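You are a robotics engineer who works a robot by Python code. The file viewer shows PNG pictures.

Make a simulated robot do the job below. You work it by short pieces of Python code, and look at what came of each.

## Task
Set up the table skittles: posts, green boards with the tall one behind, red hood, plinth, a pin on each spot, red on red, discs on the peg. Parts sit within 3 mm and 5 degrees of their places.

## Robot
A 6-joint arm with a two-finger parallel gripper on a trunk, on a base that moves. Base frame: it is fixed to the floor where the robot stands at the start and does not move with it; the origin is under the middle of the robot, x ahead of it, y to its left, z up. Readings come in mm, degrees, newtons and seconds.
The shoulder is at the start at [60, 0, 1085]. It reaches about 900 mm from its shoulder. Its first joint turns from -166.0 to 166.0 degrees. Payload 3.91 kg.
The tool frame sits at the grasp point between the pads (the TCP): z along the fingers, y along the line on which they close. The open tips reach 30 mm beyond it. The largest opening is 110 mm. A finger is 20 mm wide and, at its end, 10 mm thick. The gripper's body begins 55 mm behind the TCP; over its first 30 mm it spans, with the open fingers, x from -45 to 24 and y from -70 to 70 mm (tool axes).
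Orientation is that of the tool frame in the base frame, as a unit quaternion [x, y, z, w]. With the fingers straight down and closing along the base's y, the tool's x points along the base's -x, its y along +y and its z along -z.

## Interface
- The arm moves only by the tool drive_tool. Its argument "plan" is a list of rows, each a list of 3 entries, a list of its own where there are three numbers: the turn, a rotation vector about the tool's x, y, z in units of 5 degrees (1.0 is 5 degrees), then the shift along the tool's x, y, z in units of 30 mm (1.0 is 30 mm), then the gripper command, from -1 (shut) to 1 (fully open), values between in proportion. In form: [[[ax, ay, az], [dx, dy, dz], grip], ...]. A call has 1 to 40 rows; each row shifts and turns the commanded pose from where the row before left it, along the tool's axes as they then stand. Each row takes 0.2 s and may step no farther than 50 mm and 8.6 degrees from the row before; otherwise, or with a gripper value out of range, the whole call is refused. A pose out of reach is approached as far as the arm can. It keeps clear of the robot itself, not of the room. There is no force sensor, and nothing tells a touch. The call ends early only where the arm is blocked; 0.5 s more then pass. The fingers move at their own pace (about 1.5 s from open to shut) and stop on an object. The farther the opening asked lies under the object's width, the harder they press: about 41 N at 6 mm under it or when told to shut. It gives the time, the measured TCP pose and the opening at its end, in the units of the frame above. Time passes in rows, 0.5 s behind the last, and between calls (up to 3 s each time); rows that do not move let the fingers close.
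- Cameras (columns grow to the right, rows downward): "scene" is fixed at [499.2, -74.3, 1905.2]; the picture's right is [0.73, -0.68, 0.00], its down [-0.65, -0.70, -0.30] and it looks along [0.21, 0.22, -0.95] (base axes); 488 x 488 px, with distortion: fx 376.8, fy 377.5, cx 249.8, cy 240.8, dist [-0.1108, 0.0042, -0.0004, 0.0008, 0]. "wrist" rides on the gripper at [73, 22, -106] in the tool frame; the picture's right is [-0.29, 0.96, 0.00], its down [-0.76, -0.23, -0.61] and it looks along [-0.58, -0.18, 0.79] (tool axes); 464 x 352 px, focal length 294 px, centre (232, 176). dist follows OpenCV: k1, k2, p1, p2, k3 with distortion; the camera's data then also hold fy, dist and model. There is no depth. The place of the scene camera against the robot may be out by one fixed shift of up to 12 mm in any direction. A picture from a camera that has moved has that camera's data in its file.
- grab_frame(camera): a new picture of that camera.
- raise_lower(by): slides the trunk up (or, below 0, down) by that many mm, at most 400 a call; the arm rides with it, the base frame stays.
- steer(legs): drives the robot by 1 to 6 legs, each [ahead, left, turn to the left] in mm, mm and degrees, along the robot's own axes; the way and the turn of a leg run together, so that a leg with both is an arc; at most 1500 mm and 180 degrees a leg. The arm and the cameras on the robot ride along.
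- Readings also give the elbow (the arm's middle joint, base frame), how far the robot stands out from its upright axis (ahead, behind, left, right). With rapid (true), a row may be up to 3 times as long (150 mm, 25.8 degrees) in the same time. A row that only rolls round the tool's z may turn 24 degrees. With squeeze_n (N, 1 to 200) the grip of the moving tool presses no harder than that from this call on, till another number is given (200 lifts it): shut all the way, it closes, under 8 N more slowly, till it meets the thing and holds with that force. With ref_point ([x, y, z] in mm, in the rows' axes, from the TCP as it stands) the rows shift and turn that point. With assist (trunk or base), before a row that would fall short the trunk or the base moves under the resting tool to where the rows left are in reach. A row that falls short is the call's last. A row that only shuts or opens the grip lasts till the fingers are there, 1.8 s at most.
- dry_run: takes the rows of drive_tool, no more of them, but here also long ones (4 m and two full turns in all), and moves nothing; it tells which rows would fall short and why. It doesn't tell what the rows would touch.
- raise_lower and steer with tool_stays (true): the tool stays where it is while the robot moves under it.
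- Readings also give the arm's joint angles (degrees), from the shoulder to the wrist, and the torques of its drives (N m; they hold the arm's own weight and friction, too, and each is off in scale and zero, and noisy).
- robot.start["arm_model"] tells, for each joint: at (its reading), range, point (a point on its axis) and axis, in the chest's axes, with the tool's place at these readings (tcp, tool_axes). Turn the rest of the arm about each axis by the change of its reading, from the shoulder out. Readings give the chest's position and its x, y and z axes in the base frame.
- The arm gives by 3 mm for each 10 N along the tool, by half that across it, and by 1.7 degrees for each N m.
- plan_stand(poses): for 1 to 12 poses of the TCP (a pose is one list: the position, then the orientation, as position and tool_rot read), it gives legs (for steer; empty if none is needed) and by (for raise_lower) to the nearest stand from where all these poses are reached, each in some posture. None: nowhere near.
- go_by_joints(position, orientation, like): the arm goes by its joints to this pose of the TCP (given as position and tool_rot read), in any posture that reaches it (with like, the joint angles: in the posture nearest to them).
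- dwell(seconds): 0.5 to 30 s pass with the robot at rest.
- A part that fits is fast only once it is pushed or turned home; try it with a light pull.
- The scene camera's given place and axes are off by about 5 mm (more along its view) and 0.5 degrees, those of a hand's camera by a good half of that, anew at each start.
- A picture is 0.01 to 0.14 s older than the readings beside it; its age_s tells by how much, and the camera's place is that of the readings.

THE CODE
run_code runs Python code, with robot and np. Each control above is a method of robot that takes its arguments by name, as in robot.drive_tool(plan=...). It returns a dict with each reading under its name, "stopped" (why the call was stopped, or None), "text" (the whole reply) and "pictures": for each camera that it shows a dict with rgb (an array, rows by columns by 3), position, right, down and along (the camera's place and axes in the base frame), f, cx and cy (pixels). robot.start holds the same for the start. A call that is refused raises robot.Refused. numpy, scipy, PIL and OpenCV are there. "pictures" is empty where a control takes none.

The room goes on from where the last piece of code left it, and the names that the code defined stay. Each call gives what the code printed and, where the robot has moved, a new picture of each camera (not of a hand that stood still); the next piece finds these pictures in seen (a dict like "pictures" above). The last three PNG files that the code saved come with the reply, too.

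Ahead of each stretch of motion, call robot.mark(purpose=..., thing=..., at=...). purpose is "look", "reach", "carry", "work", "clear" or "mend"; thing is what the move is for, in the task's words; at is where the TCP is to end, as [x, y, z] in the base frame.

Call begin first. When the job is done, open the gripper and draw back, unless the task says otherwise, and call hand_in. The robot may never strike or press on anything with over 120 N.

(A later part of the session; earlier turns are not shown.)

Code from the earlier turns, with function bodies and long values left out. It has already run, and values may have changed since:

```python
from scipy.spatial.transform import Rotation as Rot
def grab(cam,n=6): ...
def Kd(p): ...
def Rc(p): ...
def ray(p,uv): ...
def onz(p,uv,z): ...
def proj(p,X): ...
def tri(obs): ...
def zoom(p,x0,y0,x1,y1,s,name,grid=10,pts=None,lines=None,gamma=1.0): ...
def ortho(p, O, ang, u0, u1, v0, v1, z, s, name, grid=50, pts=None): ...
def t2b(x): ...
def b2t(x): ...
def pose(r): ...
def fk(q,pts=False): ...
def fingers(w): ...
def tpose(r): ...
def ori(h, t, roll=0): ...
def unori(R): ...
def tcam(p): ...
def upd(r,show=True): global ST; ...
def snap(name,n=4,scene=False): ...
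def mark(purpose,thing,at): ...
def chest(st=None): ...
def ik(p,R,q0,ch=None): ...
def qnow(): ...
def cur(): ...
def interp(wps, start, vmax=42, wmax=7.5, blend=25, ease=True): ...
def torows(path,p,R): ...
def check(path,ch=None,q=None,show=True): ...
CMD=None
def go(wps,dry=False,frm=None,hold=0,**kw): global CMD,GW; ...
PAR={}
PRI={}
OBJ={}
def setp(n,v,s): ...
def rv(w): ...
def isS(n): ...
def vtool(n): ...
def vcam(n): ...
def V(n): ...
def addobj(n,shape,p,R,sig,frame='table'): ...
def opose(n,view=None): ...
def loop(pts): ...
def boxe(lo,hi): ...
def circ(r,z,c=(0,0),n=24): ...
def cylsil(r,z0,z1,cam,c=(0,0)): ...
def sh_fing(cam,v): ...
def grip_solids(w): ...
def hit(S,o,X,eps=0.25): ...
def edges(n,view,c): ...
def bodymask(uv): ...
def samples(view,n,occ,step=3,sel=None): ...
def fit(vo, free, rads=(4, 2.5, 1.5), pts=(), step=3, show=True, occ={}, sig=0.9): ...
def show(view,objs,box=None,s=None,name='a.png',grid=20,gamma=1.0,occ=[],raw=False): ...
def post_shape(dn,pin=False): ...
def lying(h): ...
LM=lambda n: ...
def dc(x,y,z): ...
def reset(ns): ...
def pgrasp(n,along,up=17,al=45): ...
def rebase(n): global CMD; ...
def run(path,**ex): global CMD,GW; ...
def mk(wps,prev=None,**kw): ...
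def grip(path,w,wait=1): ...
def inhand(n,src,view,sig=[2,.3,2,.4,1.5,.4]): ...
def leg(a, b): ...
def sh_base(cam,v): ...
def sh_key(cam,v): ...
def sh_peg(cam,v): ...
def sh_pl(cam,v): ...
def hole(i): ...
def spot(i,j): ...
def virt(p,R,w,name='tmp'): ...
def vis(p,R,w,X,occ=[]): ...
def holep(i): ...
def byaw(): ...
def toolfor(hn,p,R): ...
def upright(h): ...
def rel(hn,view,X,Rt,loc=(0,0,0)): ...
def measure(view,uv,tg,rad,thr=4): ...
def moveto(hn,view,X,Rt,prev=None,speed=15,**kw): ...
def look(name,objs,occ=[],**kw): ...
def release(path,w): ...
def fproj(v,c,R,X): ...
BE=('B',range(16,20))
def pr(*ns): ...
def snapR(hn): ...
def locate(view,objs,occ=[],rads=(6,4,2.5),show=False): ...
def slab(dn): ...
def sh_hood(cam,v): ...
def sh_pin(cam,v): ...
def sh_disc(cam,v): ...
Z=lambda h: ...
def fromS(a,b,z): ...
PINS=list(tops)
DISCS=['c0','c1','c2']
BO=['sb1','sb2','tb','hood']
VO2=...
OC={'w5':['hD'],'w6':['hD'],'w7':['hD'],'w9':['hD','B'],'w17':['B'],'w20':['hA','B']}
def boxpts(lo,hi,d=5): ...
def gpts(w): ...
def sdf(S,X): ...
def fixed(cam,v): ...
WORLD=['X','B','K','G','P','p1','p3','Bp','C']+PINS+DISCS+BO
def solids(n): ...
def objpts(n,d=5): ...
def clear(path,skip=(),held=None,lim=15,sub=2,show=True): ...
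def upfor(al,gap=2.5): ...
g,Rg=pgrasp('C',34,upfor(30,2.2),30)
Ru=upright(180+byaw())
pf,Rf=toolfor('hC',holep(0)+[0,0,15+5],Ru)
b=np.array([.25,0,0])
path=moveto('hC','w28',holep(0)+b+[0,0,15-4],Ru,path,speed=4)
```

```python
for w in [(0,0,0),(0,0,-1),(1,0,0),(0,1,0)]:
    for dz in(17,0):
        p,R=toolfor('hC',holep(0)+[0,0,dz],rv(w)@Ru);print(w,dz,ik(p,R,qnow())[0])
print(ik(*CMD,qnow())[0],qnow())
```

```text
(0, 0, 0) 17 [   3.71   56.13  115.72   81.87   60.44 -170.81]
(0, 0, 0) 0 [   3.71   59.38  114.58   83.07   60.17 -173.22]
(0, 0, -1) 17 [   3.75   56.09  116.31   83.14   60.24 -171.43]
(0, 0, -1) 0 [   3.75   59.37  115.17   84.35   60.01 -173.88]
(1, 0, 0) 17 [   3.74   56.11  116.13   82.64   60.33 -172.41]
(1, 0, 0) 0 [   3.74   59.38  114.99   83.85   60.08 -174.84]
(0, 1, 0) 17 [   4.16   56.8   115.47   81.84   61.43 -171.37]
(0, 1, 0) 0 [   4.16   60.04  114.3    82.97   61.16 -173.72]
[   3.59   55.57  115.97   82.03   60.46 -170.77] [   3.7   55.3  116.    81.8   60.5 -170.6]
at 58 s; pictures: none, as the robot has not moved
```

```python
def trunk(by):
    global CMD
    r=upd(robot.raise_lower(by=by));CMD=(CMD[0]+[0,0,by],CMD[1]);a,B=cur();print('   meas-cmd',a-CMD[0],'tq',r['joint torques']);return r
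run(moveto('hC','w28',holep(0)+b+[0,0,15+6],Ru))
trunk(-10)
v=look('w29',[BE,'K','G'],['hC'])
print(rel('hC','w29',holep(0),Ru,(0,0,-15)))
show('w29',['B','hC','G'],box=[150,10,270,110],name='a.png',raw=True,s=6)
```

```text
rebase [0. 0. 0.] [0. 0. 0.]
t 58.6 stop None | p [-533.65   42.68  877.1 ] ori [-179.66   59.59   -0.86] w 25.3 | q [3.9, 55.1, 0.0, 116.2, 81.6, 60.5, -170.5] | base [-377.   -321.96] 89.8 sh z 1085.1
   meas-cmd [-1.06 -1.79  0.34] [ 0.27 -0.05  0.03] tq [0.17, -15.74, -0.05, 0.97, 0.01, 0.84, 0.04]
t 59.4 stop None | p [-533.34   44.53  867.4 ] ori [179.3   59.84   0.08] w 25.3 | q [3.9, 55.2, 0.0, 116.1, 81.4, 60.8, -170.1] | base [-377.   -321.96] 89.8 sh z 1075.0
   meas-cmd [-0.75  0.06  0.64] tq [-0.72, -15.72, -0.08, 1.19, -0.22, 0.9, 0.06]
w29 corr [ 0.82 -1.55 -0.02  0.11  0.09 -0.03] est-cmd [-0.3   0.01 -0.2 ] [-0.11  0.17 -0.04]
(array([-0.19, -0.07, -4.13]), array([-0.11,  0.17, -0.04]))
at 59 s; pictures: scene, wrist, a.png
```

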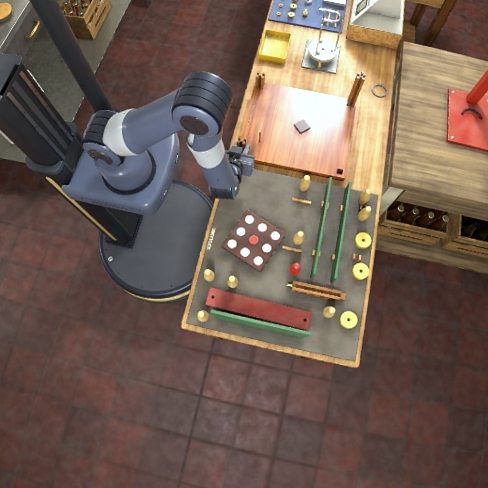

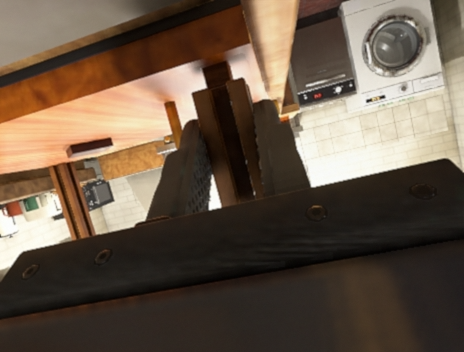

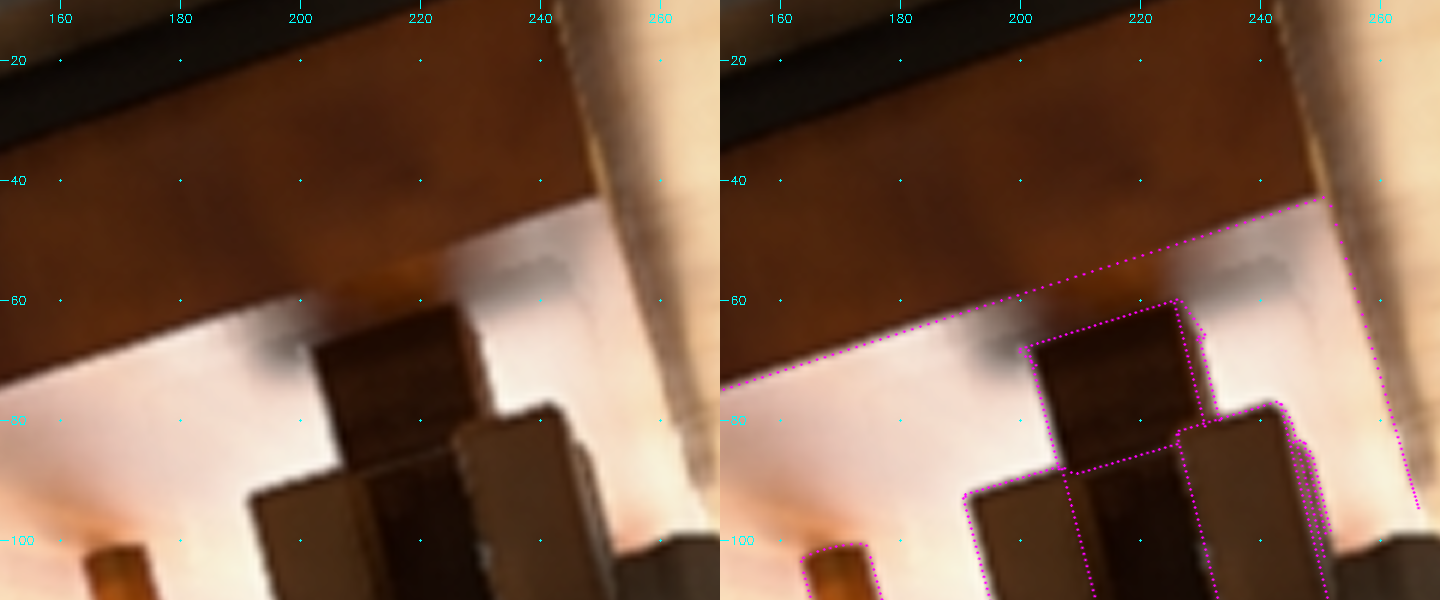

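```python
trunk(-13)
v=look('w30',[BE,'K','G'],['hC']);print(rel('hC','w30',holep(0),Ru))
show('w30',['B','hC','G'],box=[150,30,270,130],name='a.png',raw=True,s=6)
addobj('p0',post_shape('dS'),holep(0),Ru,[.7,.7,.3,.5,.5,2]);WORLD.append('p0')
g,Rg=pgrasp('Bp',48,upfor(38),38)
p0=CMD[0]+[0,0,2];Rr=CMD[1]
path=[(p0,Rr,0),(p0,Rr,50)]
path=mk([(p0+[25,0,50],Rr,52),(p0+[70,30,130],ori(150,35),52),([-380,170,1020],ori(90,10),48),([-290,250,1030],ori(20,0),44),([-200,320,1010],ori(-50,-18),40),(g+[0,0,75],Rg,38)],path,wmax=8.4);check(path);clear(path)
print(robot.dry_run(plan=torows(path,*CMD)[:40])['text'])
```

```text
t 60.1 stop None | p [-532.77   43.77  855.  ] ori [179.47  60.01   0.07] w 25.3 | q [4.0, 55.0, 0.0, 116.0, 81.2, 61.1, -169.8] | base [-377.   -321.96] 89.8 sh z 1061.3
   meas-cmd [-0.18 -0.7   1.24] tq [-0.48, -12.88, -0.06, 1.24, -0.21, -0.44, -0.07]
w30 corr [-0.08  0.47  0.26  0.1   0.04 -0.01] est-cmd [-0.05 -0.26  2.23] [-0.18  0.47 -0.12]
(array([-0.08, -0.32,  0.4 ]), array([-0.18,  0.47, -0.12]))
rows 39 ik err 0.05 margin [141.  62.  29.  83.  42.   2.] max step [ 3.  7.  5.  9.  8. 16.] end [ 23.  56.  67.  35.  25. 130.]
clear: [(('fing', 'p0'), (-0.2, 0)), (('cam', 'X'), (9.6, 1)), (('fing', 'B'), (10.1, 0))]
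every row is in reach
at 60 s; pictures: scene, wrist, a.png
```

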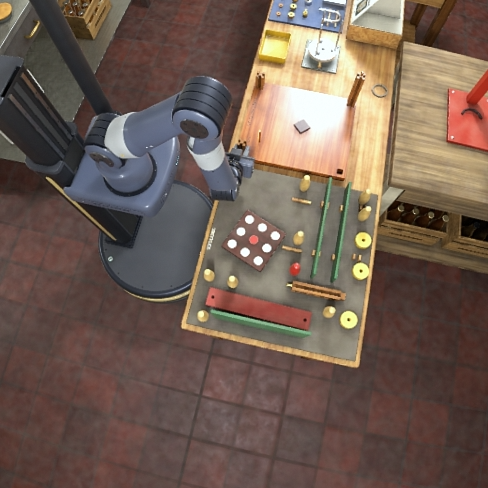

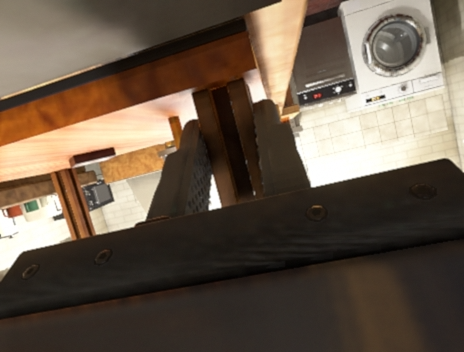

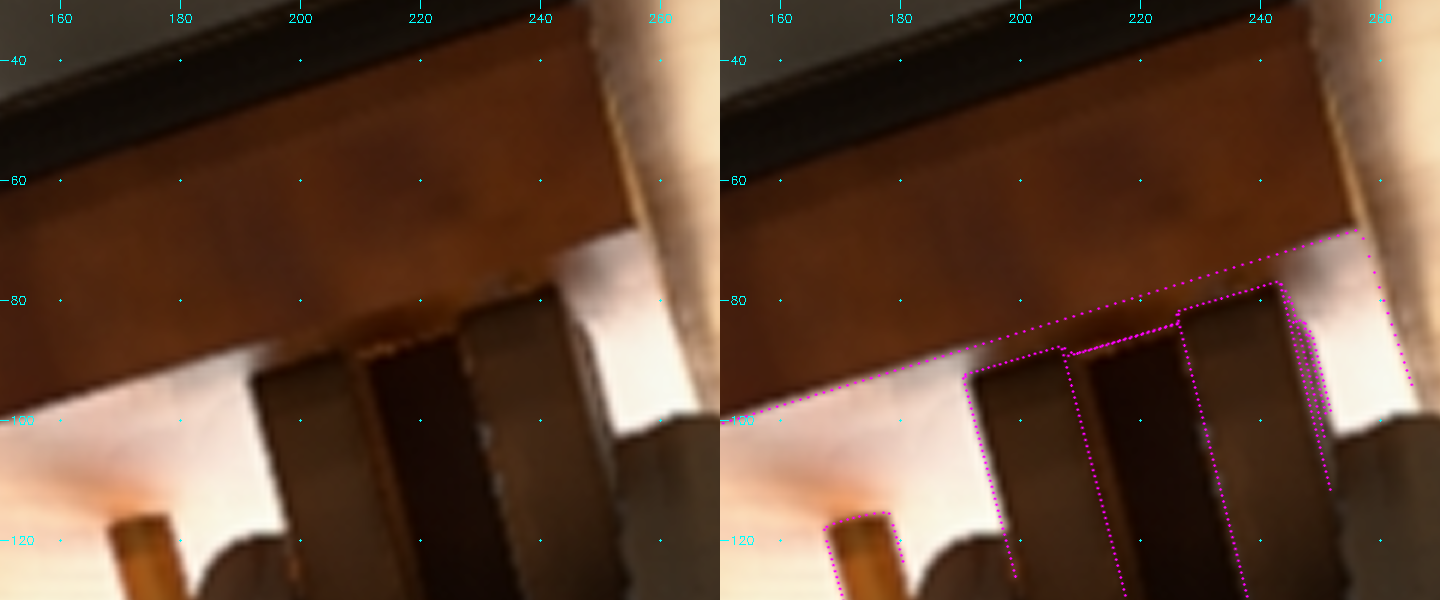

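```python
mark('clear','short post',p0+[70,30,130])
run(path[:9])
mark('reach','tall post',g)
run(path[9:])
v=look('w31',['Bp','sb1','sb2','n2','c2','hood','nr'],scene=True)
fit({'w31':['Bp','sb1','sb2','n2','c2','c1','hood','nr'],'S0':['Bp'],'w2':['Bp']},['Bp','v_w31'],rads=(3,2,1.5))
show('w31',['Bp','sb1','sb2','n2','c2','c1','hood','nr'],box=[0,0,464,260],name='a.png',s=3)
```

```text
t 63.5 stop None | p [-455.38   80.77  986.7 ] ori [144.66  33.6    1.66] w 52.3 | q [3.3, 15.7, 0.0, 120.4, 51.6, 38.1, -98.7] | base [-377.   -321.96] 89.8 sh z 1061.6
   meas-cmd [ 0.96 -0.94 -1.65] [-0.17  0.56  0.06] tq [-0.31, -8.38, -0.15, -3.92, 0.27, -0.07, 0.0]
t 70.9 stop None | p [-159.7   373.07  917.  ] ori [-90.3  -37.93  -0.4 ] w 37.9 | q [23.1, 56.5, 0.0, 66.6, 35.1, 25.5, 129.0] | base [-377.   -321.96] 89.8 sh z 1061.8
   meas-cmd [-0.98  0.55 -0.9 ] [-0.07  0.31  0.12] tq [-0.53, -22.03, -0.07, -5.08, 0.11, -0.63, 0.04]
w31 corr [ 1.09 -0.76  0.21  0.02 -0.01  0.15] est-cmd [ 0.07  0.58 -2.04] [-0.04  0.34  0.28]
res {'w31': (649, 0.39), 'S0': (154, 0.32), 'w2': (331, 0.12)}
  Bp [ 1.48 -4.05  3.56  0.    0.   -0.17] +- [0.11 0.16 0.29 0.   0.   0.06] -> p [-158.52  420.95  823.56]
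  v_w31 [ 1.11 -0.73  0.22  0.02 -0.02  0.15] +- [0.12 0.1  0.22 0.06 0.06 0.03]
at 71 s; pictures: scene, wrist, a.png
```

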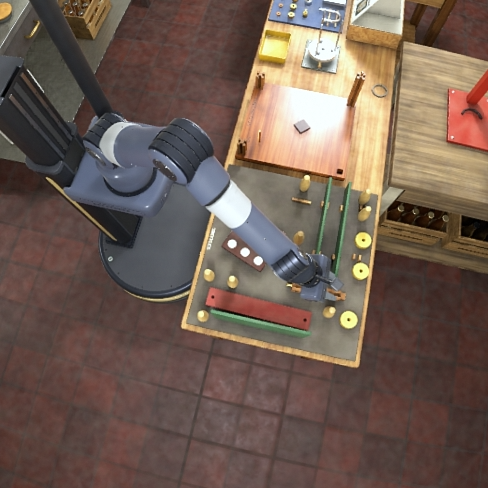

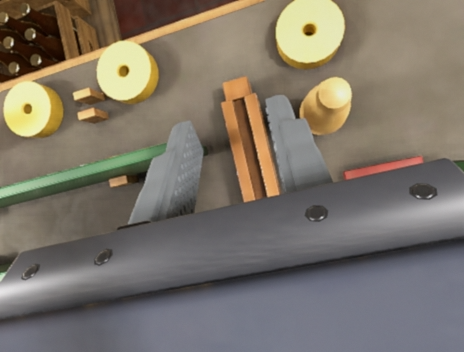

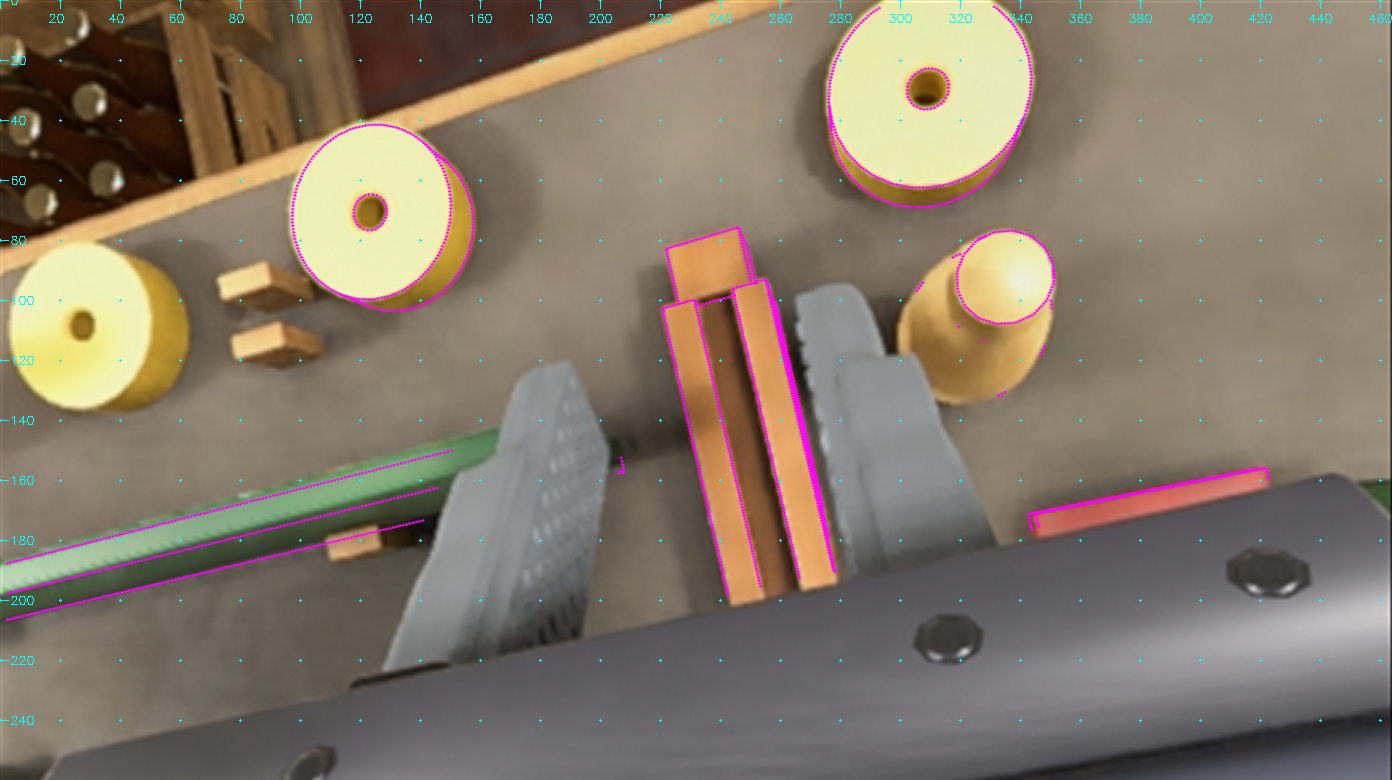

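```python
VO2['w31']=['sb2','n2','c2','c1','c0','hood'];VO2['w26']=['n0','n1','nr']
fit(VO2,PINS+DISCS+BO+['dSB','dTB','dH','dN','dC'],rads=(4,2.5,1.5),occ=OC,show=False);pr('sb1','sb2','dSB','dC','nr','dH')
rebase('w31')
g,Rg=pgrasp('Bp',48,upfor(38,2.4),38)
path=grip(mk([(g+[0,0,35],Rg,36,30),(g,Rg,36,18)]),0);clear(path[:-1],['Bp'])
run(path)
v=look('w32',['c1','c2','n2','sb2'])
inhand('hB','Bp','w32',[1.,.3,1.,.15,.25,.15]);print(opose('hB')[0]);OBJ['hB']['p'][1]=0.2;snapR('hB')
fit({'w32':['hB']},['hB'],rads=(4,2.5,1.5))
show('w32',['hB'],name='a.png',raw=True,s=4)
WORLD.remove('Bp')
Ru=upright(90+byaw());pf,Rf=toolfor('hB',holep(2)+[0,0,15+5],Ru);print(pf,unori(Rf))
rebase('w32')
R0=CMD[1];Rm=R0@rv([0,0,-10])
def rollpath(R0,R1,sgn,f):
    # blend of a roll about z (given sense) and the remaining tilt
    A=R0.T@R1;ang=np.degrees(np.arctan2(A[1,0]-A[0,1],A[0,0]+A[1,1]));ang=ang%360 if sgn>0 else ang%360-360
    T=R1@(R0@rv([0,0,ang])).T;return Rot.from_rotvec(Rot.from_matrix(T).as_rotvec()*f).as_matrix()@R0@rv([0,0,ang*f])
path=mk([(CMD[0]+[0,0,115],R0,0,35),([-220,350,1005],rollpath(R0,Rf,-1,.25),0),([-380,330,1010],rollpath(R0,Rf,-1,.6),0),([-510,340,985],rollpath(R0,Rf,-1,.92),0),(pf+[0,0,35],Rf,0),(pf,Rf,0,18)],wmax=8.4);check(path);clear(path,held='hB')
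print(robot.dry_run(plan=torows(path,*CMD)[:40])['text'])
```

```text
sb1 [ 2.5   1.31  0.    0.    0.   -0.57] [-348.59  333.22  810.6 ]
sb2 [ 0.51  0.98  0.    0.    0.   -0.25] [-349.01  393.63  810.6 ]
dSB [304.94   6.03  55.86] 
dC [23.8   4.81 14.18] 
nr [1.27 3.6  0.   0.   0.   0.  ] [-203.66  280.09  810.6 ]
dH [300.58  51.27   9.52 135.29   4.64] 
rebase [ 0.09  0.61 -2.03] [-0.04  0.34  0.29]
clear: [(('fing', 'X'), (2.6, 5)), (('fing', 'sb2'), (5.5, 2)), (('fing', 'sb1'), (7.0, 4)), (('fing', 'n2'), (8.2, 5)), (('house', 'sb1'), (9.7, 4))]
t 73.0 stop None | p [-156.43  373.24  843.6 ] ori [-90.44 -37.65  -0.  ] w 25.2 | q [23.0, 64.4, 0.0, 65.8, 44.9, 19.6, 118.5] | base [-377.   -321.96] 89.8 sh z 1061.8
   meas-cmd [2.24 0.28 0.65] [-0.35  0.   -0.27] tq [0.09, -22.79, -0.3, -4.52, -0.01, -0.54, 0.03]
w32 corr [ 0.5  -0.38  0.14  0.03 -0.05  0.22] est-cmd [0.8  0.34 0.47] [-0.21 -0.06 -0.18]
[25.48 -0.97 44.9 ]
res {'w32': (235, 0.27)}
  hB [-0.37 -0.09  0.91 -0.04  0.04 -0.02] +- [0.14 0.08 0.51 0.12 0.23 0.12] -> p [25.11  0.11 45.81]
[-553.22  343.03  889.73] [89.89 52.25 -0.4 ]
rebase [0.8  0.34 0.47] [-0.21 -0.06 -0.18]
rows 28 ik err 0.04 margin [141.  55.  61.  45.  86.  38.] max step [ 3.  5.  2. 21.  3. 14.] end [ -22.   56.   84. -119.   20.  134.]
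clear: [(('held', 'B'), (5.0, 27)), (('fing', 'sb2'), (11.4, 0)), (('fing', 'n2'), (13.9, 0))]
every row is in reach
at 73 s; pictures: scene, wrist, a.png
```

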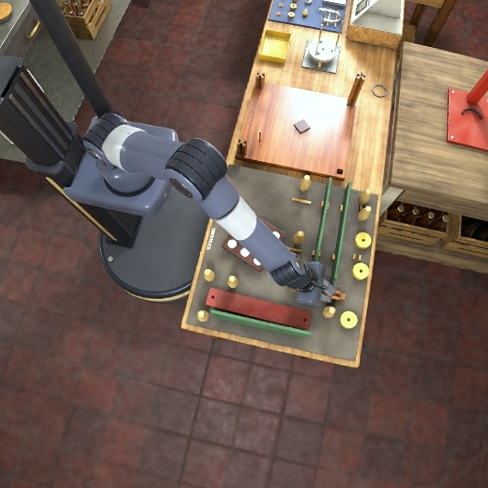

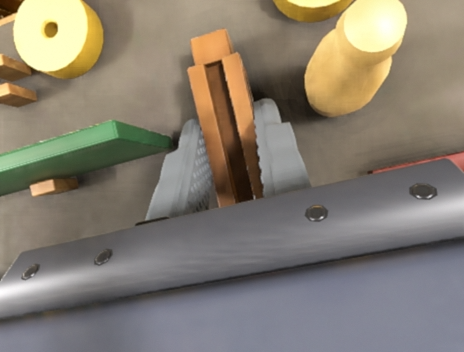

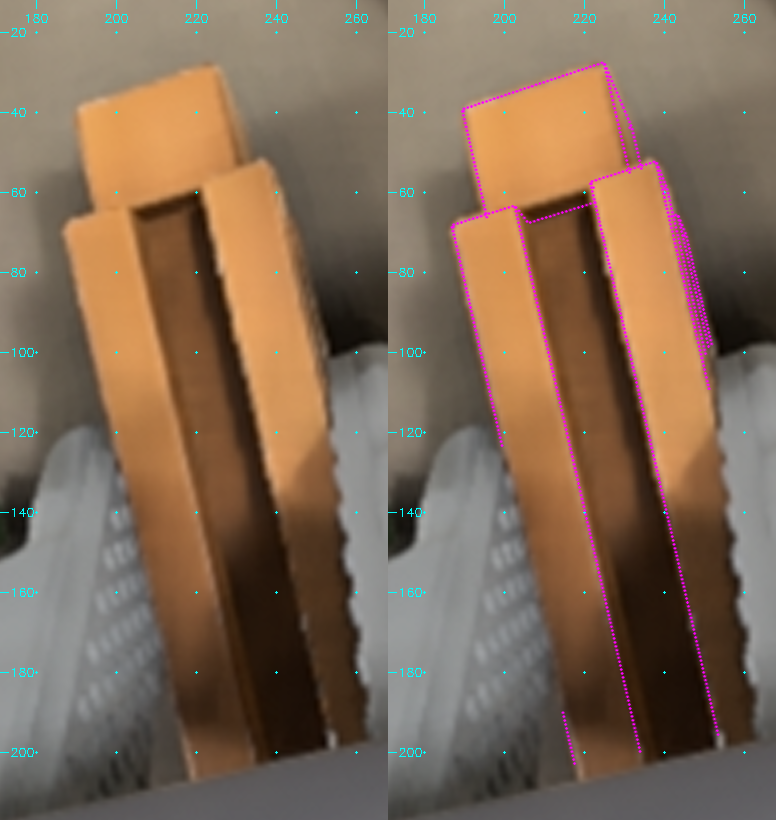

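```python
mark('carry','tall post',pf-[0,0,20])
run(path)
v=look('w33',['B'],['hB'],scene=True)
print(rel('hB','w33',holep(2),Ru,(0,0,-15)))
show('w33',['B','hB'],box=[165,0,265,90],name='a.png',raw=True,s=7);show('w33',['B','hB','sb2','n6'],box=[0,0,464,260],name='b.png',s=3)
```

```text
t 79.2 stop None | p [-555.63  342.24  888.4 ] ori [89.58 52.42 -0.33] w 25.2 | q [-22.4, 55.7, 0.0, 84.7, -119.8, 20.9, 135.7] | base [-377.   -321.96] 89.8 sh z 1063.3
   meas-cmd [-2.41 -0.79 -1.33] [ 0.17  0.04 -0.26] tq [-0.13, -21.42, -0.38, -3.7, -0.22, 0.48, -0.06]
w33 corr [ 2.19 -1.05  0.2  -0.01 -0.03 -0.02] est-cmd [-1.04 -1.11 -1.24] [ 0.21  0.04 -0.26]
(array([-0.99, -0.88,  3.83]), array([ 0.21,  0.04, -0.26]))
at 79 s; pictures: scene, wrist, a.png, b.png
```

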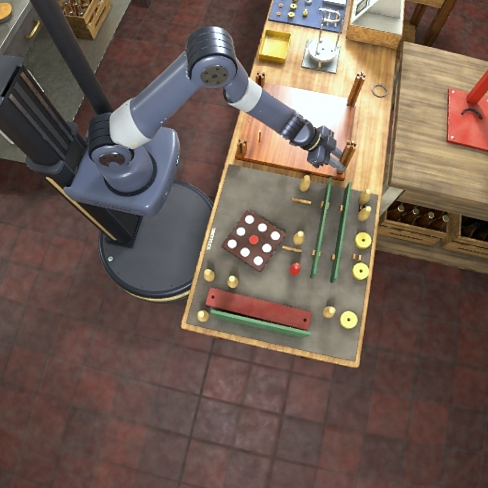

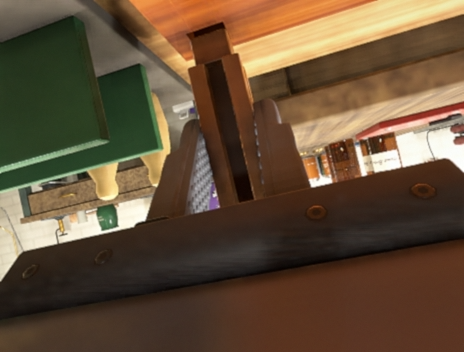

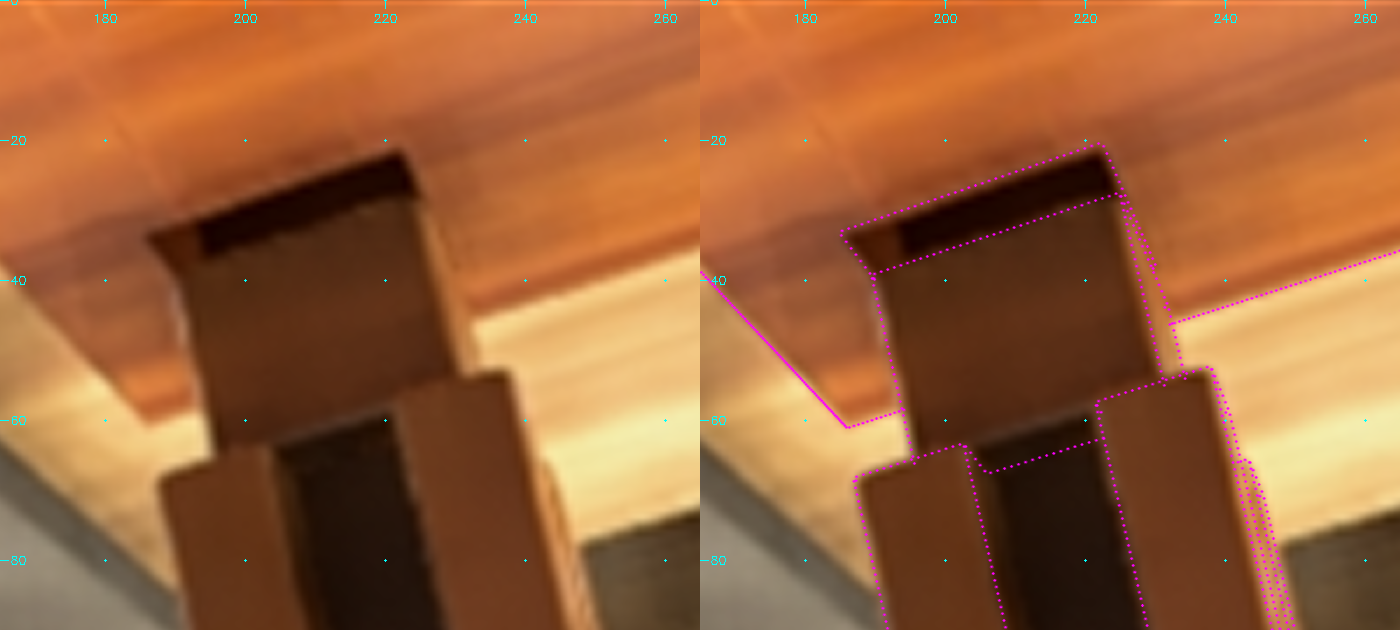

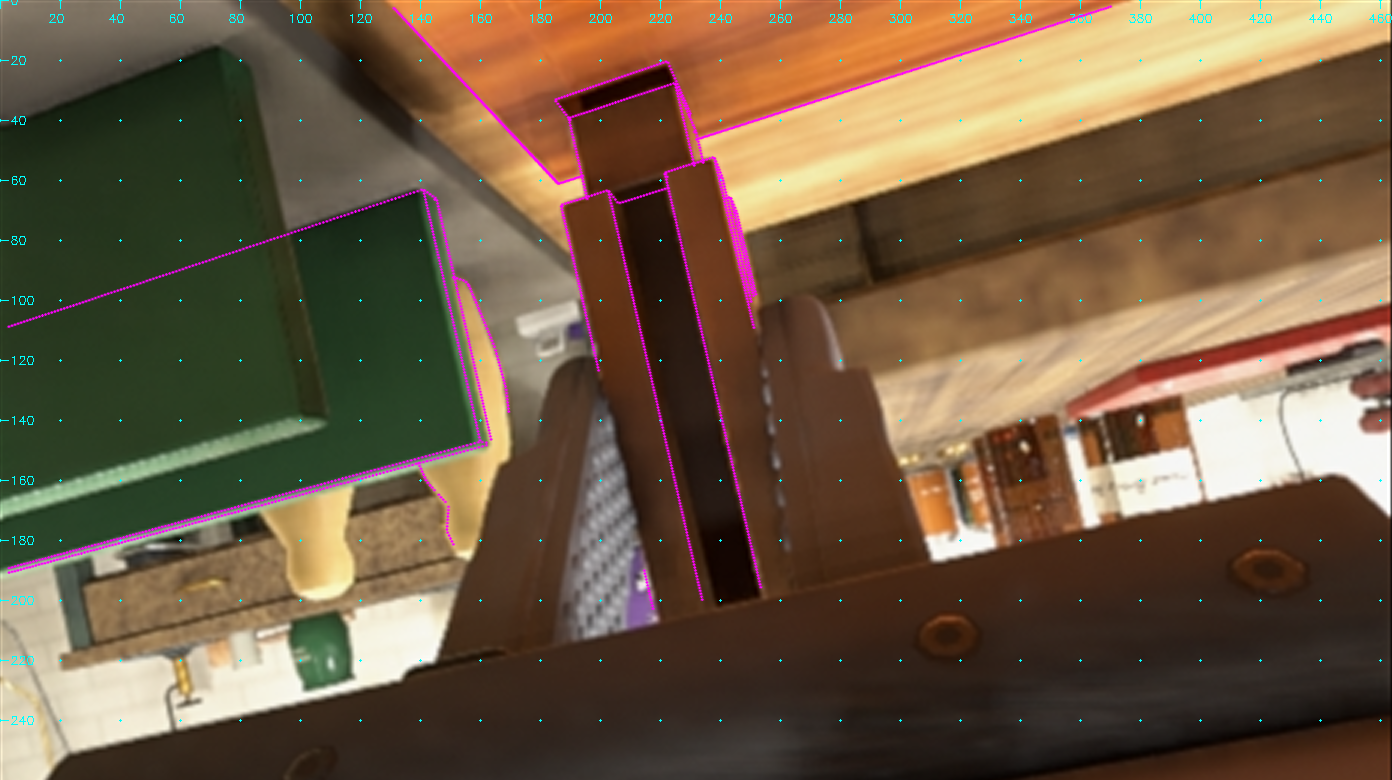

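```python
mark('work','tall post',pf-[0,0,20])
b=np.array([0,-.45,0])
path=moveto('hB','w33',holep(2)+b+[0,0,15+2.5],Ru);path=moveto('hB','w33',holep(2)+b+[0,0,15-4],Ru,path,speed=4)
run(path)
v=look('w34',[BE],['hB'])
print(rel('hB','w34',holep(2),Ru,(0,0,-15)))
show('w34',['B','hB'],box=[165,0,265,90],name='a.png',raw=True,s=7)
```

```text
rebase [-1.04 -1.11 -1.24] [ 0.21  0.04 -0.26]
t 80.5 stop None | p [-554.44  345.55  880.9 ] ori [90.48 52.36 -0.66] w 25.2 | q [-22.1, 56.7, 0.0, 84.3, -121.6, 20.7, 137.0] | base [-377.   -321.96] 89.8 sh z 1063.2
   meas-cmd [-1.22  2.97  0.17] [ 0.1  -0.16  0.38] tq [0.18, -21.03, -0.13, -3.99, -0.2, 0.45, -0.1]
w34 corr [ 1.27 -0.2   0.25 -0.01 -0.05 -0.01] est-cmd [ 0.04  2.32 -0.59] [-0.06 -0.21  0.29]
(array([ 0.16,  1.81, -4.61]), array([-0.06, -0.21,  0.29]))
at 80 s; pictures: scene, wrist, a.png
```

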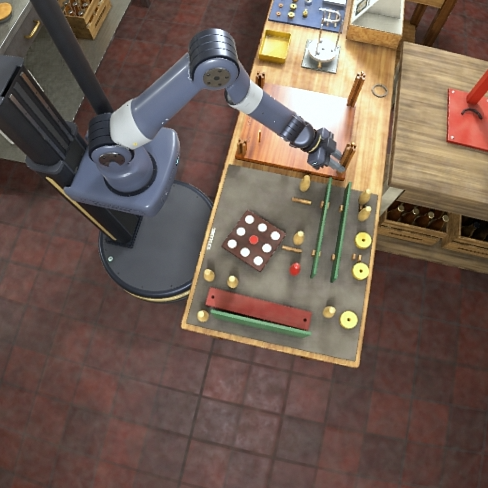

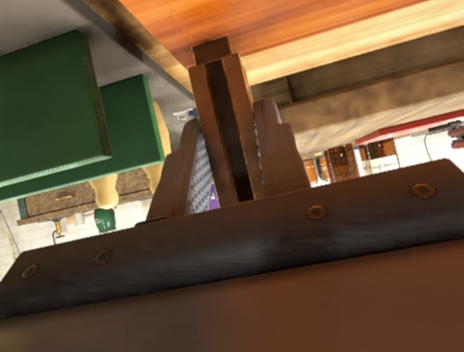

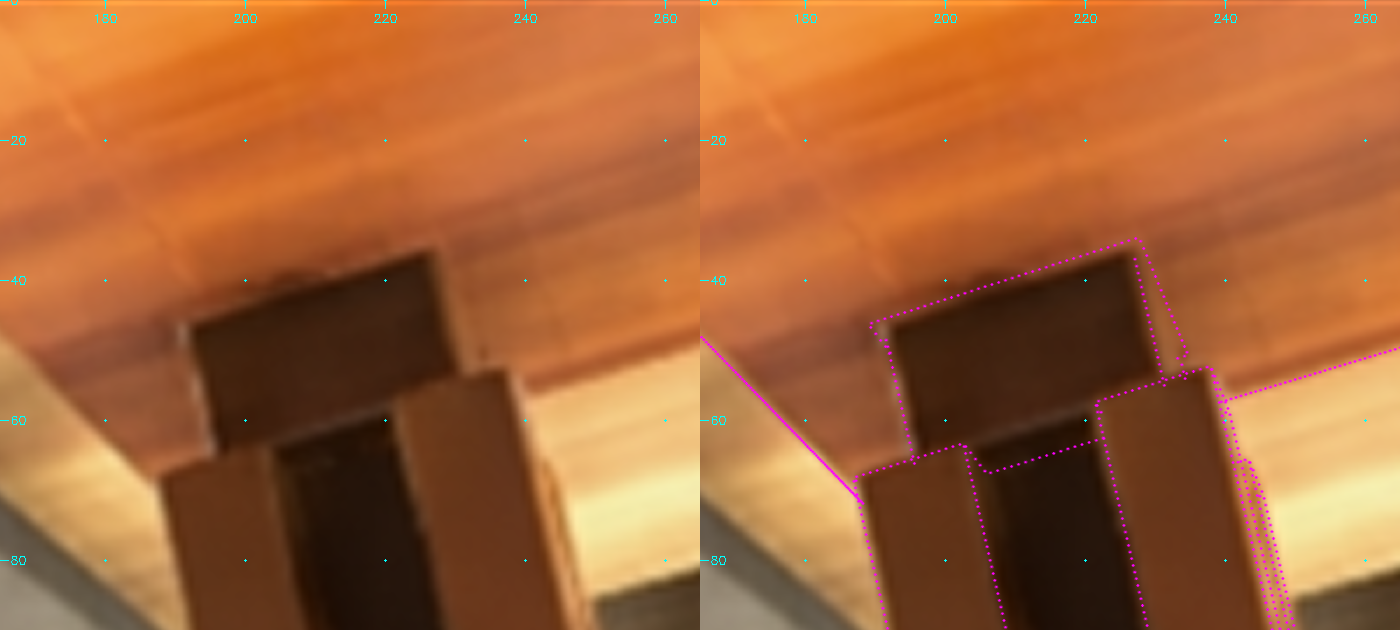

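```python
c=CMD[0].copy();Rr=CMD[1]
run(mk([(c+[0,-.5,-13.5],Rr,0,5)],ease=False))
v=look('w35',[BE],['hB']);print(rel('hB','w35',holep(2),Ru))
addobj('p2',post_shape('dT',True),holep(2),Ru,[.7,.7,.3,.5,.5,1.5]);WORLD.append('p2')
VO2['w33']=['sb1','sb2','n6','n7'];VO2['w32']=['sb2','c1','n2'];OC['w33']=['hB'];OC['w32']=['hB']
fit(VO2,PINS+DISCS+BO+['dSB','dTB','dH','dN','dC'],rads=(4,2.5,1.5),occ=OC,show=False);pr('sb1','sb2','dSB')
def yaw(n): R=opose(n)[1];return np.degrees(np.arctan2(R[1,0],R[0,0]))
def bgrasp(n,dn,d,t,flip=False,up=3):
    p,R=opose(n);L,T,H=PAR[dn][:3];s=-1 if flip else 1
    return p+R@[s*(-L/2+d),0,H+up],ori(yaw(n)+(180 if flip else 0),t)
g,Rg=bgrasp('sb1','dSB',68,-36);print(g,unori(Rg))
p0=CMD[0]+[0,0,2.5]
mark('clear','tall post',p0+[0,-70,60])
path=[(p0,Rr,0),(p0,Rr,46)]
path=mk([(p0-Rr[:,2]*55+[0,0,10],Rr,48),(p0+[15,-85,85],ori(85,35),48)],path);n1=len(path)
path=mk([([-470,285,985],ori(40,-5),44),(g+[0,0,55],Rg,40)],path);check(path);clear(path)
run(path[:n1]);look('w36',[BE,'p2'])
mark('reach','green board',g)
run(path[n1:])
v=look('w37',['n0','B','n6','n7'],['p2'],scene=True)
fit({'w37':['sb1','sb2','n0','n6','n7','p2',BE],'S0':['sb1','sb2'],'w33':['sb1','sb2'],'w31':['sb2'],'w32':['sb2'],'w17':['sb1','sb2']},['sb1','sb2','dSB','v_w37','p2'],rads=(3,2,1.5),occ=OC)
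show('w37',['sb1','sb2','n0','n6','n7','p2','B'],box=[0,0,464,260],name='a.png',s=3)
```

```text
t 81.4 stop None | p [-553.75  343.74  871.5 ] ori [90.18 52.56 -0.4 ] w 25.2 | q [-22.1, 58.2, 0.0, 84.1, -124.9, 21.6, 140.5] | base [-377.   -321.96] 89.8 sh z 1063.4
   meas-cmd [-0.53  1.66  4.27] [0.31 0.   0.29] tq [0.23, -16.8, -0.34, -1.41, -0.08, -0.34, -0.05]
w35 corr [ 2.95 -1.55 -0.05 -0.02 -0.07 -0.02] est-cmd [-0.08  1.83  2.83] [ 0.19 -0.1   0.3 ]
(array([-0.11,  1.05,  0.4 ]), array([ 0.19, -0.1 ,  0.3 ]))
sb1 [ 2.24  0.96  0.    0.    0.   -0.36] [-348.85  332.87  810.6 ]
sb2 [ 1.5   0.75  0.    0.    0.   -0.17] [-348.02  393.39  810.6 ]
dSB [305.77   6.3   56.64] 
[-433.73  333.1   870.24] [ -0.15 -36.     0.  ]
rows 23 ik err 0.04 margin [140.  56.  52.  40.  40.  32.] max step [ 2.  6.  6. 35.  7. 34.] end [ 6. 62. 54. 38. 73. 70.]
clear: [(('fing', 'p2'), (-0.3, 0)), (('house', 'n0'), (11.9, 1)), (('fing', 'sb1'), (13.2, 1.5))]
t 84.1 stop None | p [-537.35  256.74  954.7 ] ori [84.77 35.16  0.06] w 47.6 | q [-23.2, 38.0, 0.0, 93.2, -44.0, 22.8, 65.3] | base [-377.   -321.96] 89.8 sh z 1063.3
   meas-cmd [ 0.87 -0.34 -0.03] [ 0.17  0.04 -0.19] tq [0.14, -16.99, -0.24, -4.4, -0.25, -0.56, -0.03]
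w36 corr [ 2.78 -1.   -0.31 -0.01 -0.04 -0.08] est-cmd [1.43 0.06 0.24] [ 0.22 -0.01  0.01]
t 88.3 stop None | p [-433.06  333.25  925.2 ] ori [ -0.11 -35.94   0.07] w 40.3 | q [6.0, 61.5, 0.0, 53.7, 37.6, 73.2, 69.9] | base [-377.   -321.96] 89.8 sh z 1063.3
   meas-cmd [ 0.68  0.15 -0.04] [ 0.05 -0.06  0.  ] tq [-0.21, -23.61, -0.04, -5.04, 0.59, -0.03, -0.06]
w37 corr [ 1.72  0.12  0.69  0.04 -0.05 -0.02] est-cmd [1.18 0.72 0.49] [ 0.03 -0.03 -0.02]
res {'w37': (566, 0.21), 'S0': (204, 0.32), 'w33': (314, 0.28), 'w31': (144, 0.46), 'w32': (140, 0.28), 'w17': (201, 0.44)}
  sb1 [ 2.57  1.46  0.    0.    0.   -0.34] +- [0.12 0.19 0.   0.   0.   0.09] -> p [-348.51  333.37  810.6 ]
  sb2 [ 1.55  1.01  0.    0.    0.   -0.14] +- [0.08 0.05 0.   0.   0.   0.02] -> p [-347.97  393.66  810.6 ]
  dSB [305.59   7.05  56.77] +- [0.16 0.06 0.06] 
  v_w37 [ 1.69 -0.22  0.83  0.1  -0.07 -0.03] +- [0.12 0.12 0.18 0.06 0.06 0.03] 
  p2 [-0.34 -0.06  0.04 -0.05 -0.02  0.24] +- [0.37 0.25 0.29 0.44 0.5  1.07] -> p [-553.31  363.82  821.87]
at 88 s; pictures: scene, wrist, a.png
```

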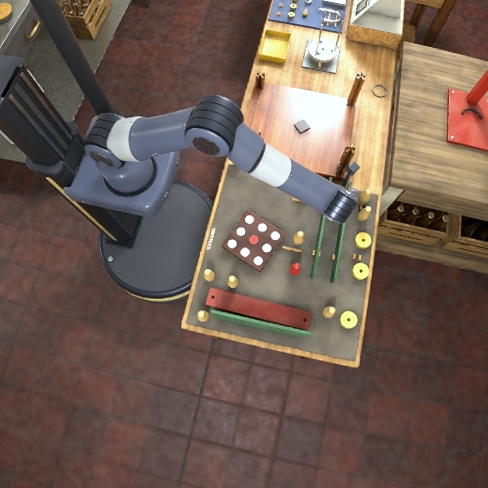

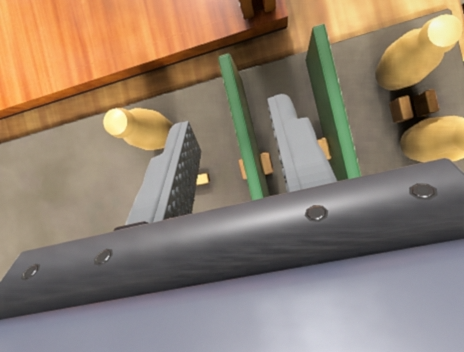

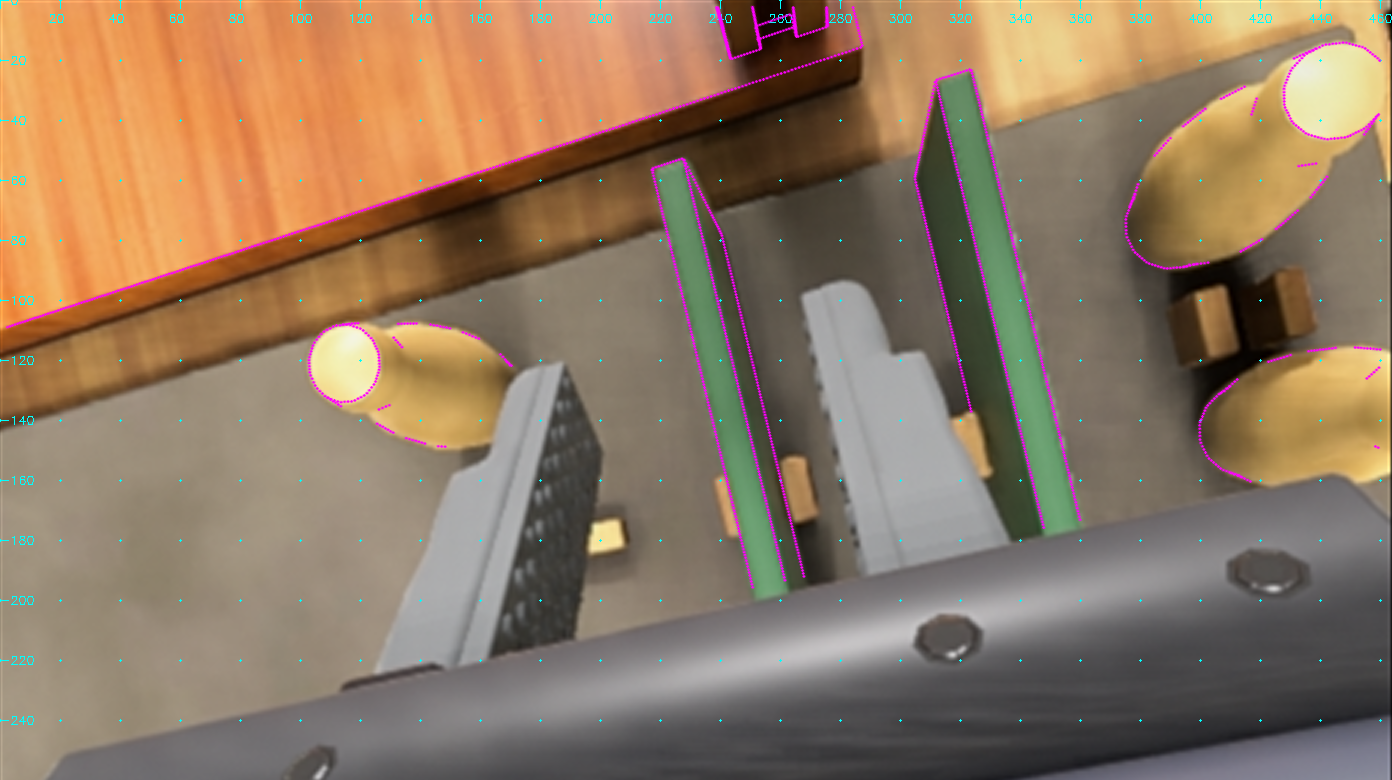

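```python
rebase('w37')
g,Rg=bgrasp('sb1','dSB',63,-36)
path=grip(mk([(g+[0,0,25],Rg,30),(g,Rg,24,20)]),0);clear(path[:-1],['sb1'])
run(path)
v=look('w38',['sb2','n0','n6','n7'])
inhand('hS','sb1','w38',[1.,.3,1.,.15,.25,.15]);print(opose('hS'));
def snapB(hn,ax=1):
    R=OBJ[hn]['R'];y=np.array([0,np.sign(R[1,1]),0.]);z=R[:,2]*[1,0,1];z/=np.linalg.norm(z);OBJ[hn]['R']=rv([-.25,0,.1])@np.c_[np.cross(y,z),y,z];OBJ[hn]['p'][1]=0.2
snapB('hS')
PRI['hS'][1][:]=[1.,.8,1.,.3,.25,.3]
fit({'w38':['hS']},['hS'],rads=(4,2.5,1.5))
show('w38',['hS','sb2','n0','n6','n7'],box=[0,0,464,260],name='a.png',s=3)
```

```text
rebase [1.15 0.39 0.63] [ 0.09 -0.05 -0.03]
clear: []
t 90.0 stop None | p [-440.26  333.72  870.8 ] ori [ -0.26 -35.83  -0.4 ] w 7.2 | q [5.3, 66.7, 0.0, 53.7, 38.7, 69.0, 67.1] | base [-377.   -321.96] 89.8 sh z 1061.5
   meas-cmd [-1.96  0.15  0.43] [-0.32 -0.17  0.1 ] tq [-0.08, -23.38, -0.08, -4.4, 0.5, 0.1, 0.02]
w38 corr [ 0.99 -1.46  0.23  0.1  -0.05 -0.06] est-cmd [-0.92 -0.04  0.9 ] [-0.17 -0.08  0.02]
(array([-109.06,    0.2 ,   -4.09]), array([[-0.81,  0.  ,  0.59],
       [-0.  ,  1.  , -0.  ],
       [-0.59, -0.  , -0.81]]))
res {'w38': (99, 0.16)}
  hS [ 0.07 -0.26 -0.26  0.06  0.05 -0.09] +- [0.23 0.42 0.91 0.14 0.24 0.17] -> p [-108.99   -0.06   -4.35]
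at 90 s; pictures: scene, wrist, a.png
```

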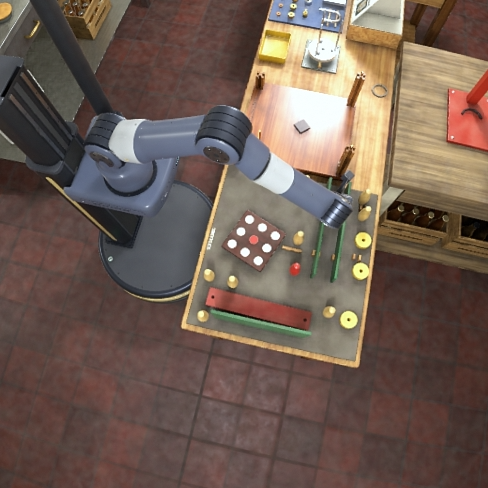

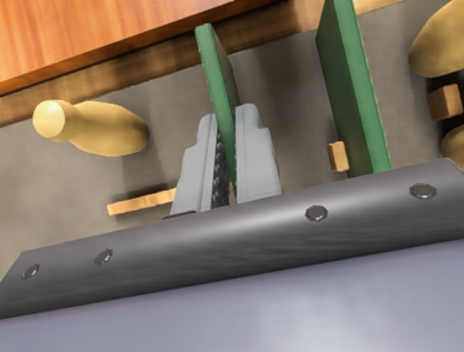

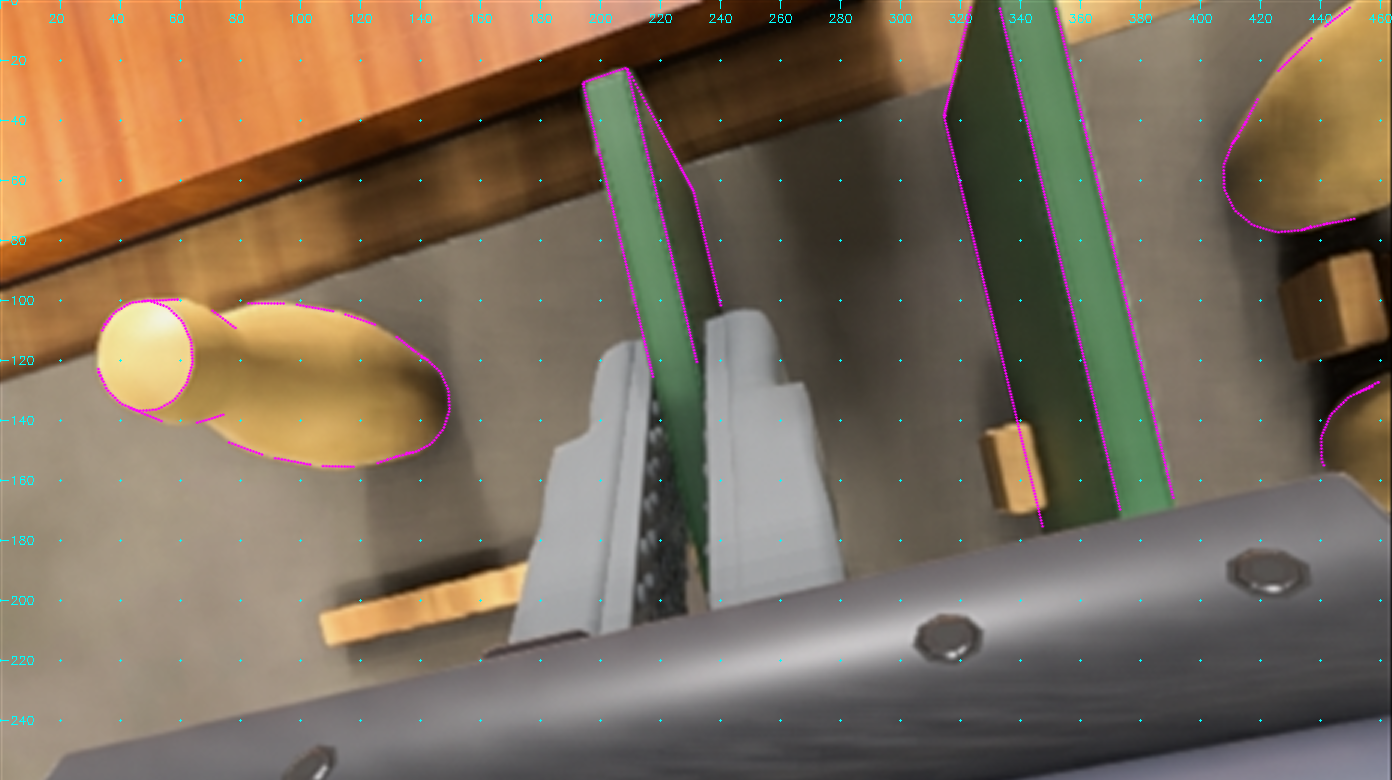

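```python
WORLD.remove('sb1')
def side(i): return (holep(i)+holep(i+2))/2
Rs=Z(90+byaw());ev=Rs[:,0]
def wp(hn,X,R,*sp): return (*toolfor(hn,np.array(X,float),R),0,*sp)
rebase('w38')
a,Ra=opose('hS','w38')
tgt=side(0)-ev*11+[0,0,66]
path=mk([wp('hS',a+[0,0,30],Ra,25),wp('hS',a+[0,0,95],Ra),wp('hS',[-420,265,912],Z(35)),wp('hS',[-530,190,908],Z(84)),wp('hS',tgt+[0,0,12],Rs),wp('hS',tgt,Rs,15)]);check(path);clear(path,held='hS',lim=20)
mark('carry','green board',toolfor('hS',side(0),Rs)[0])
run(path)
v=look('w39',[BE,'G','p0'],['hS'],scene=True)
fit({'w39':[BE,'G','p0','hS']},['v_w39','p0','hS'],rads=(3,2,1.5))
def ends(hn,view,dn,X,R):
    p,Q=opose(hn,view);L=PAR[dn][0]/2
    return [R.T@(p+Q@[s*L,0,0]-(X+R@[s*L,0,0])) for s in(-1,1)]
print(ends('hS','w39','dSB',side(0),Rs))
show('w39',[BE[0],'G','p0','hS'],box=[0,0,464,260],name='a.png',s=3);show('Sw39',['hS','p2','p0','B'],box=[230,130,370,190],name='b.png')
```

```text
rebase [-0.92 -0.04  0.9 ] [-0.17 -0.08  0.02]
rows 17 ik err 0.01 margin [144.  53.  51. 126.  24. 100.] max step [3. 3. 3. 2. 3. 5.] end [-20.  48.  76.  12.  90.  17.]
clear: [(('held', 'X'), (1.0, 0)), (('held', 'p2'), (5.2, 16)), (('held', 'p0'), (6.6, 16))]
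t 94.5 stop None | p [-551.39  102.54  947.  ] ori [ 89.69 -35.91  -0.13] w 7.2 | q [-20.1, 48.2, 0.0, 76.0, 11.5, 89.9, 16.5] | base [-377.   -321.96] 89.8 sh z 1062.3
   meas-cmd [ 2.7   0.15 -1.16] [-0.04  0.04 -0.11] tq [0.14, -19.41, -0.25, -3.91, 0.21, 0.45, -0.04]
w39 corr [-0.44 -0.73  0.07 -0.02  0.03 -0.03] est-cmd [ 1.08  0.29 -1.22] [ 0.08  0.05 -0.07]
res {'w39': (264, 0.23)}
  v_w39 [-0.16 -0.67  0.19 -0.02  0.04 -0.02] +- [0.31 0.24 0.47 0.07 0.07 0.06] 
  p0 [ 0.61  0.06  0.    0.11 -0.23  0.33] +- [0.35 0.42 0.3  0.39 0.28 0.63] -> p [-553.71   44.68  821.8 ]
  hS [ 0.05 -0.24 -0.67  0.03  0.1  -0.07] +- [0.24 0.44 0.92 0.14 0.24 0.18] -> p [-109.01   -0.04   -4.76]
[array([-10.3 ,  -1.12,  65.28]), array([-10.3 ,  -1.61,  65.41])]
at 95 s; pictures: scene, wrist, a.png, b.png
```

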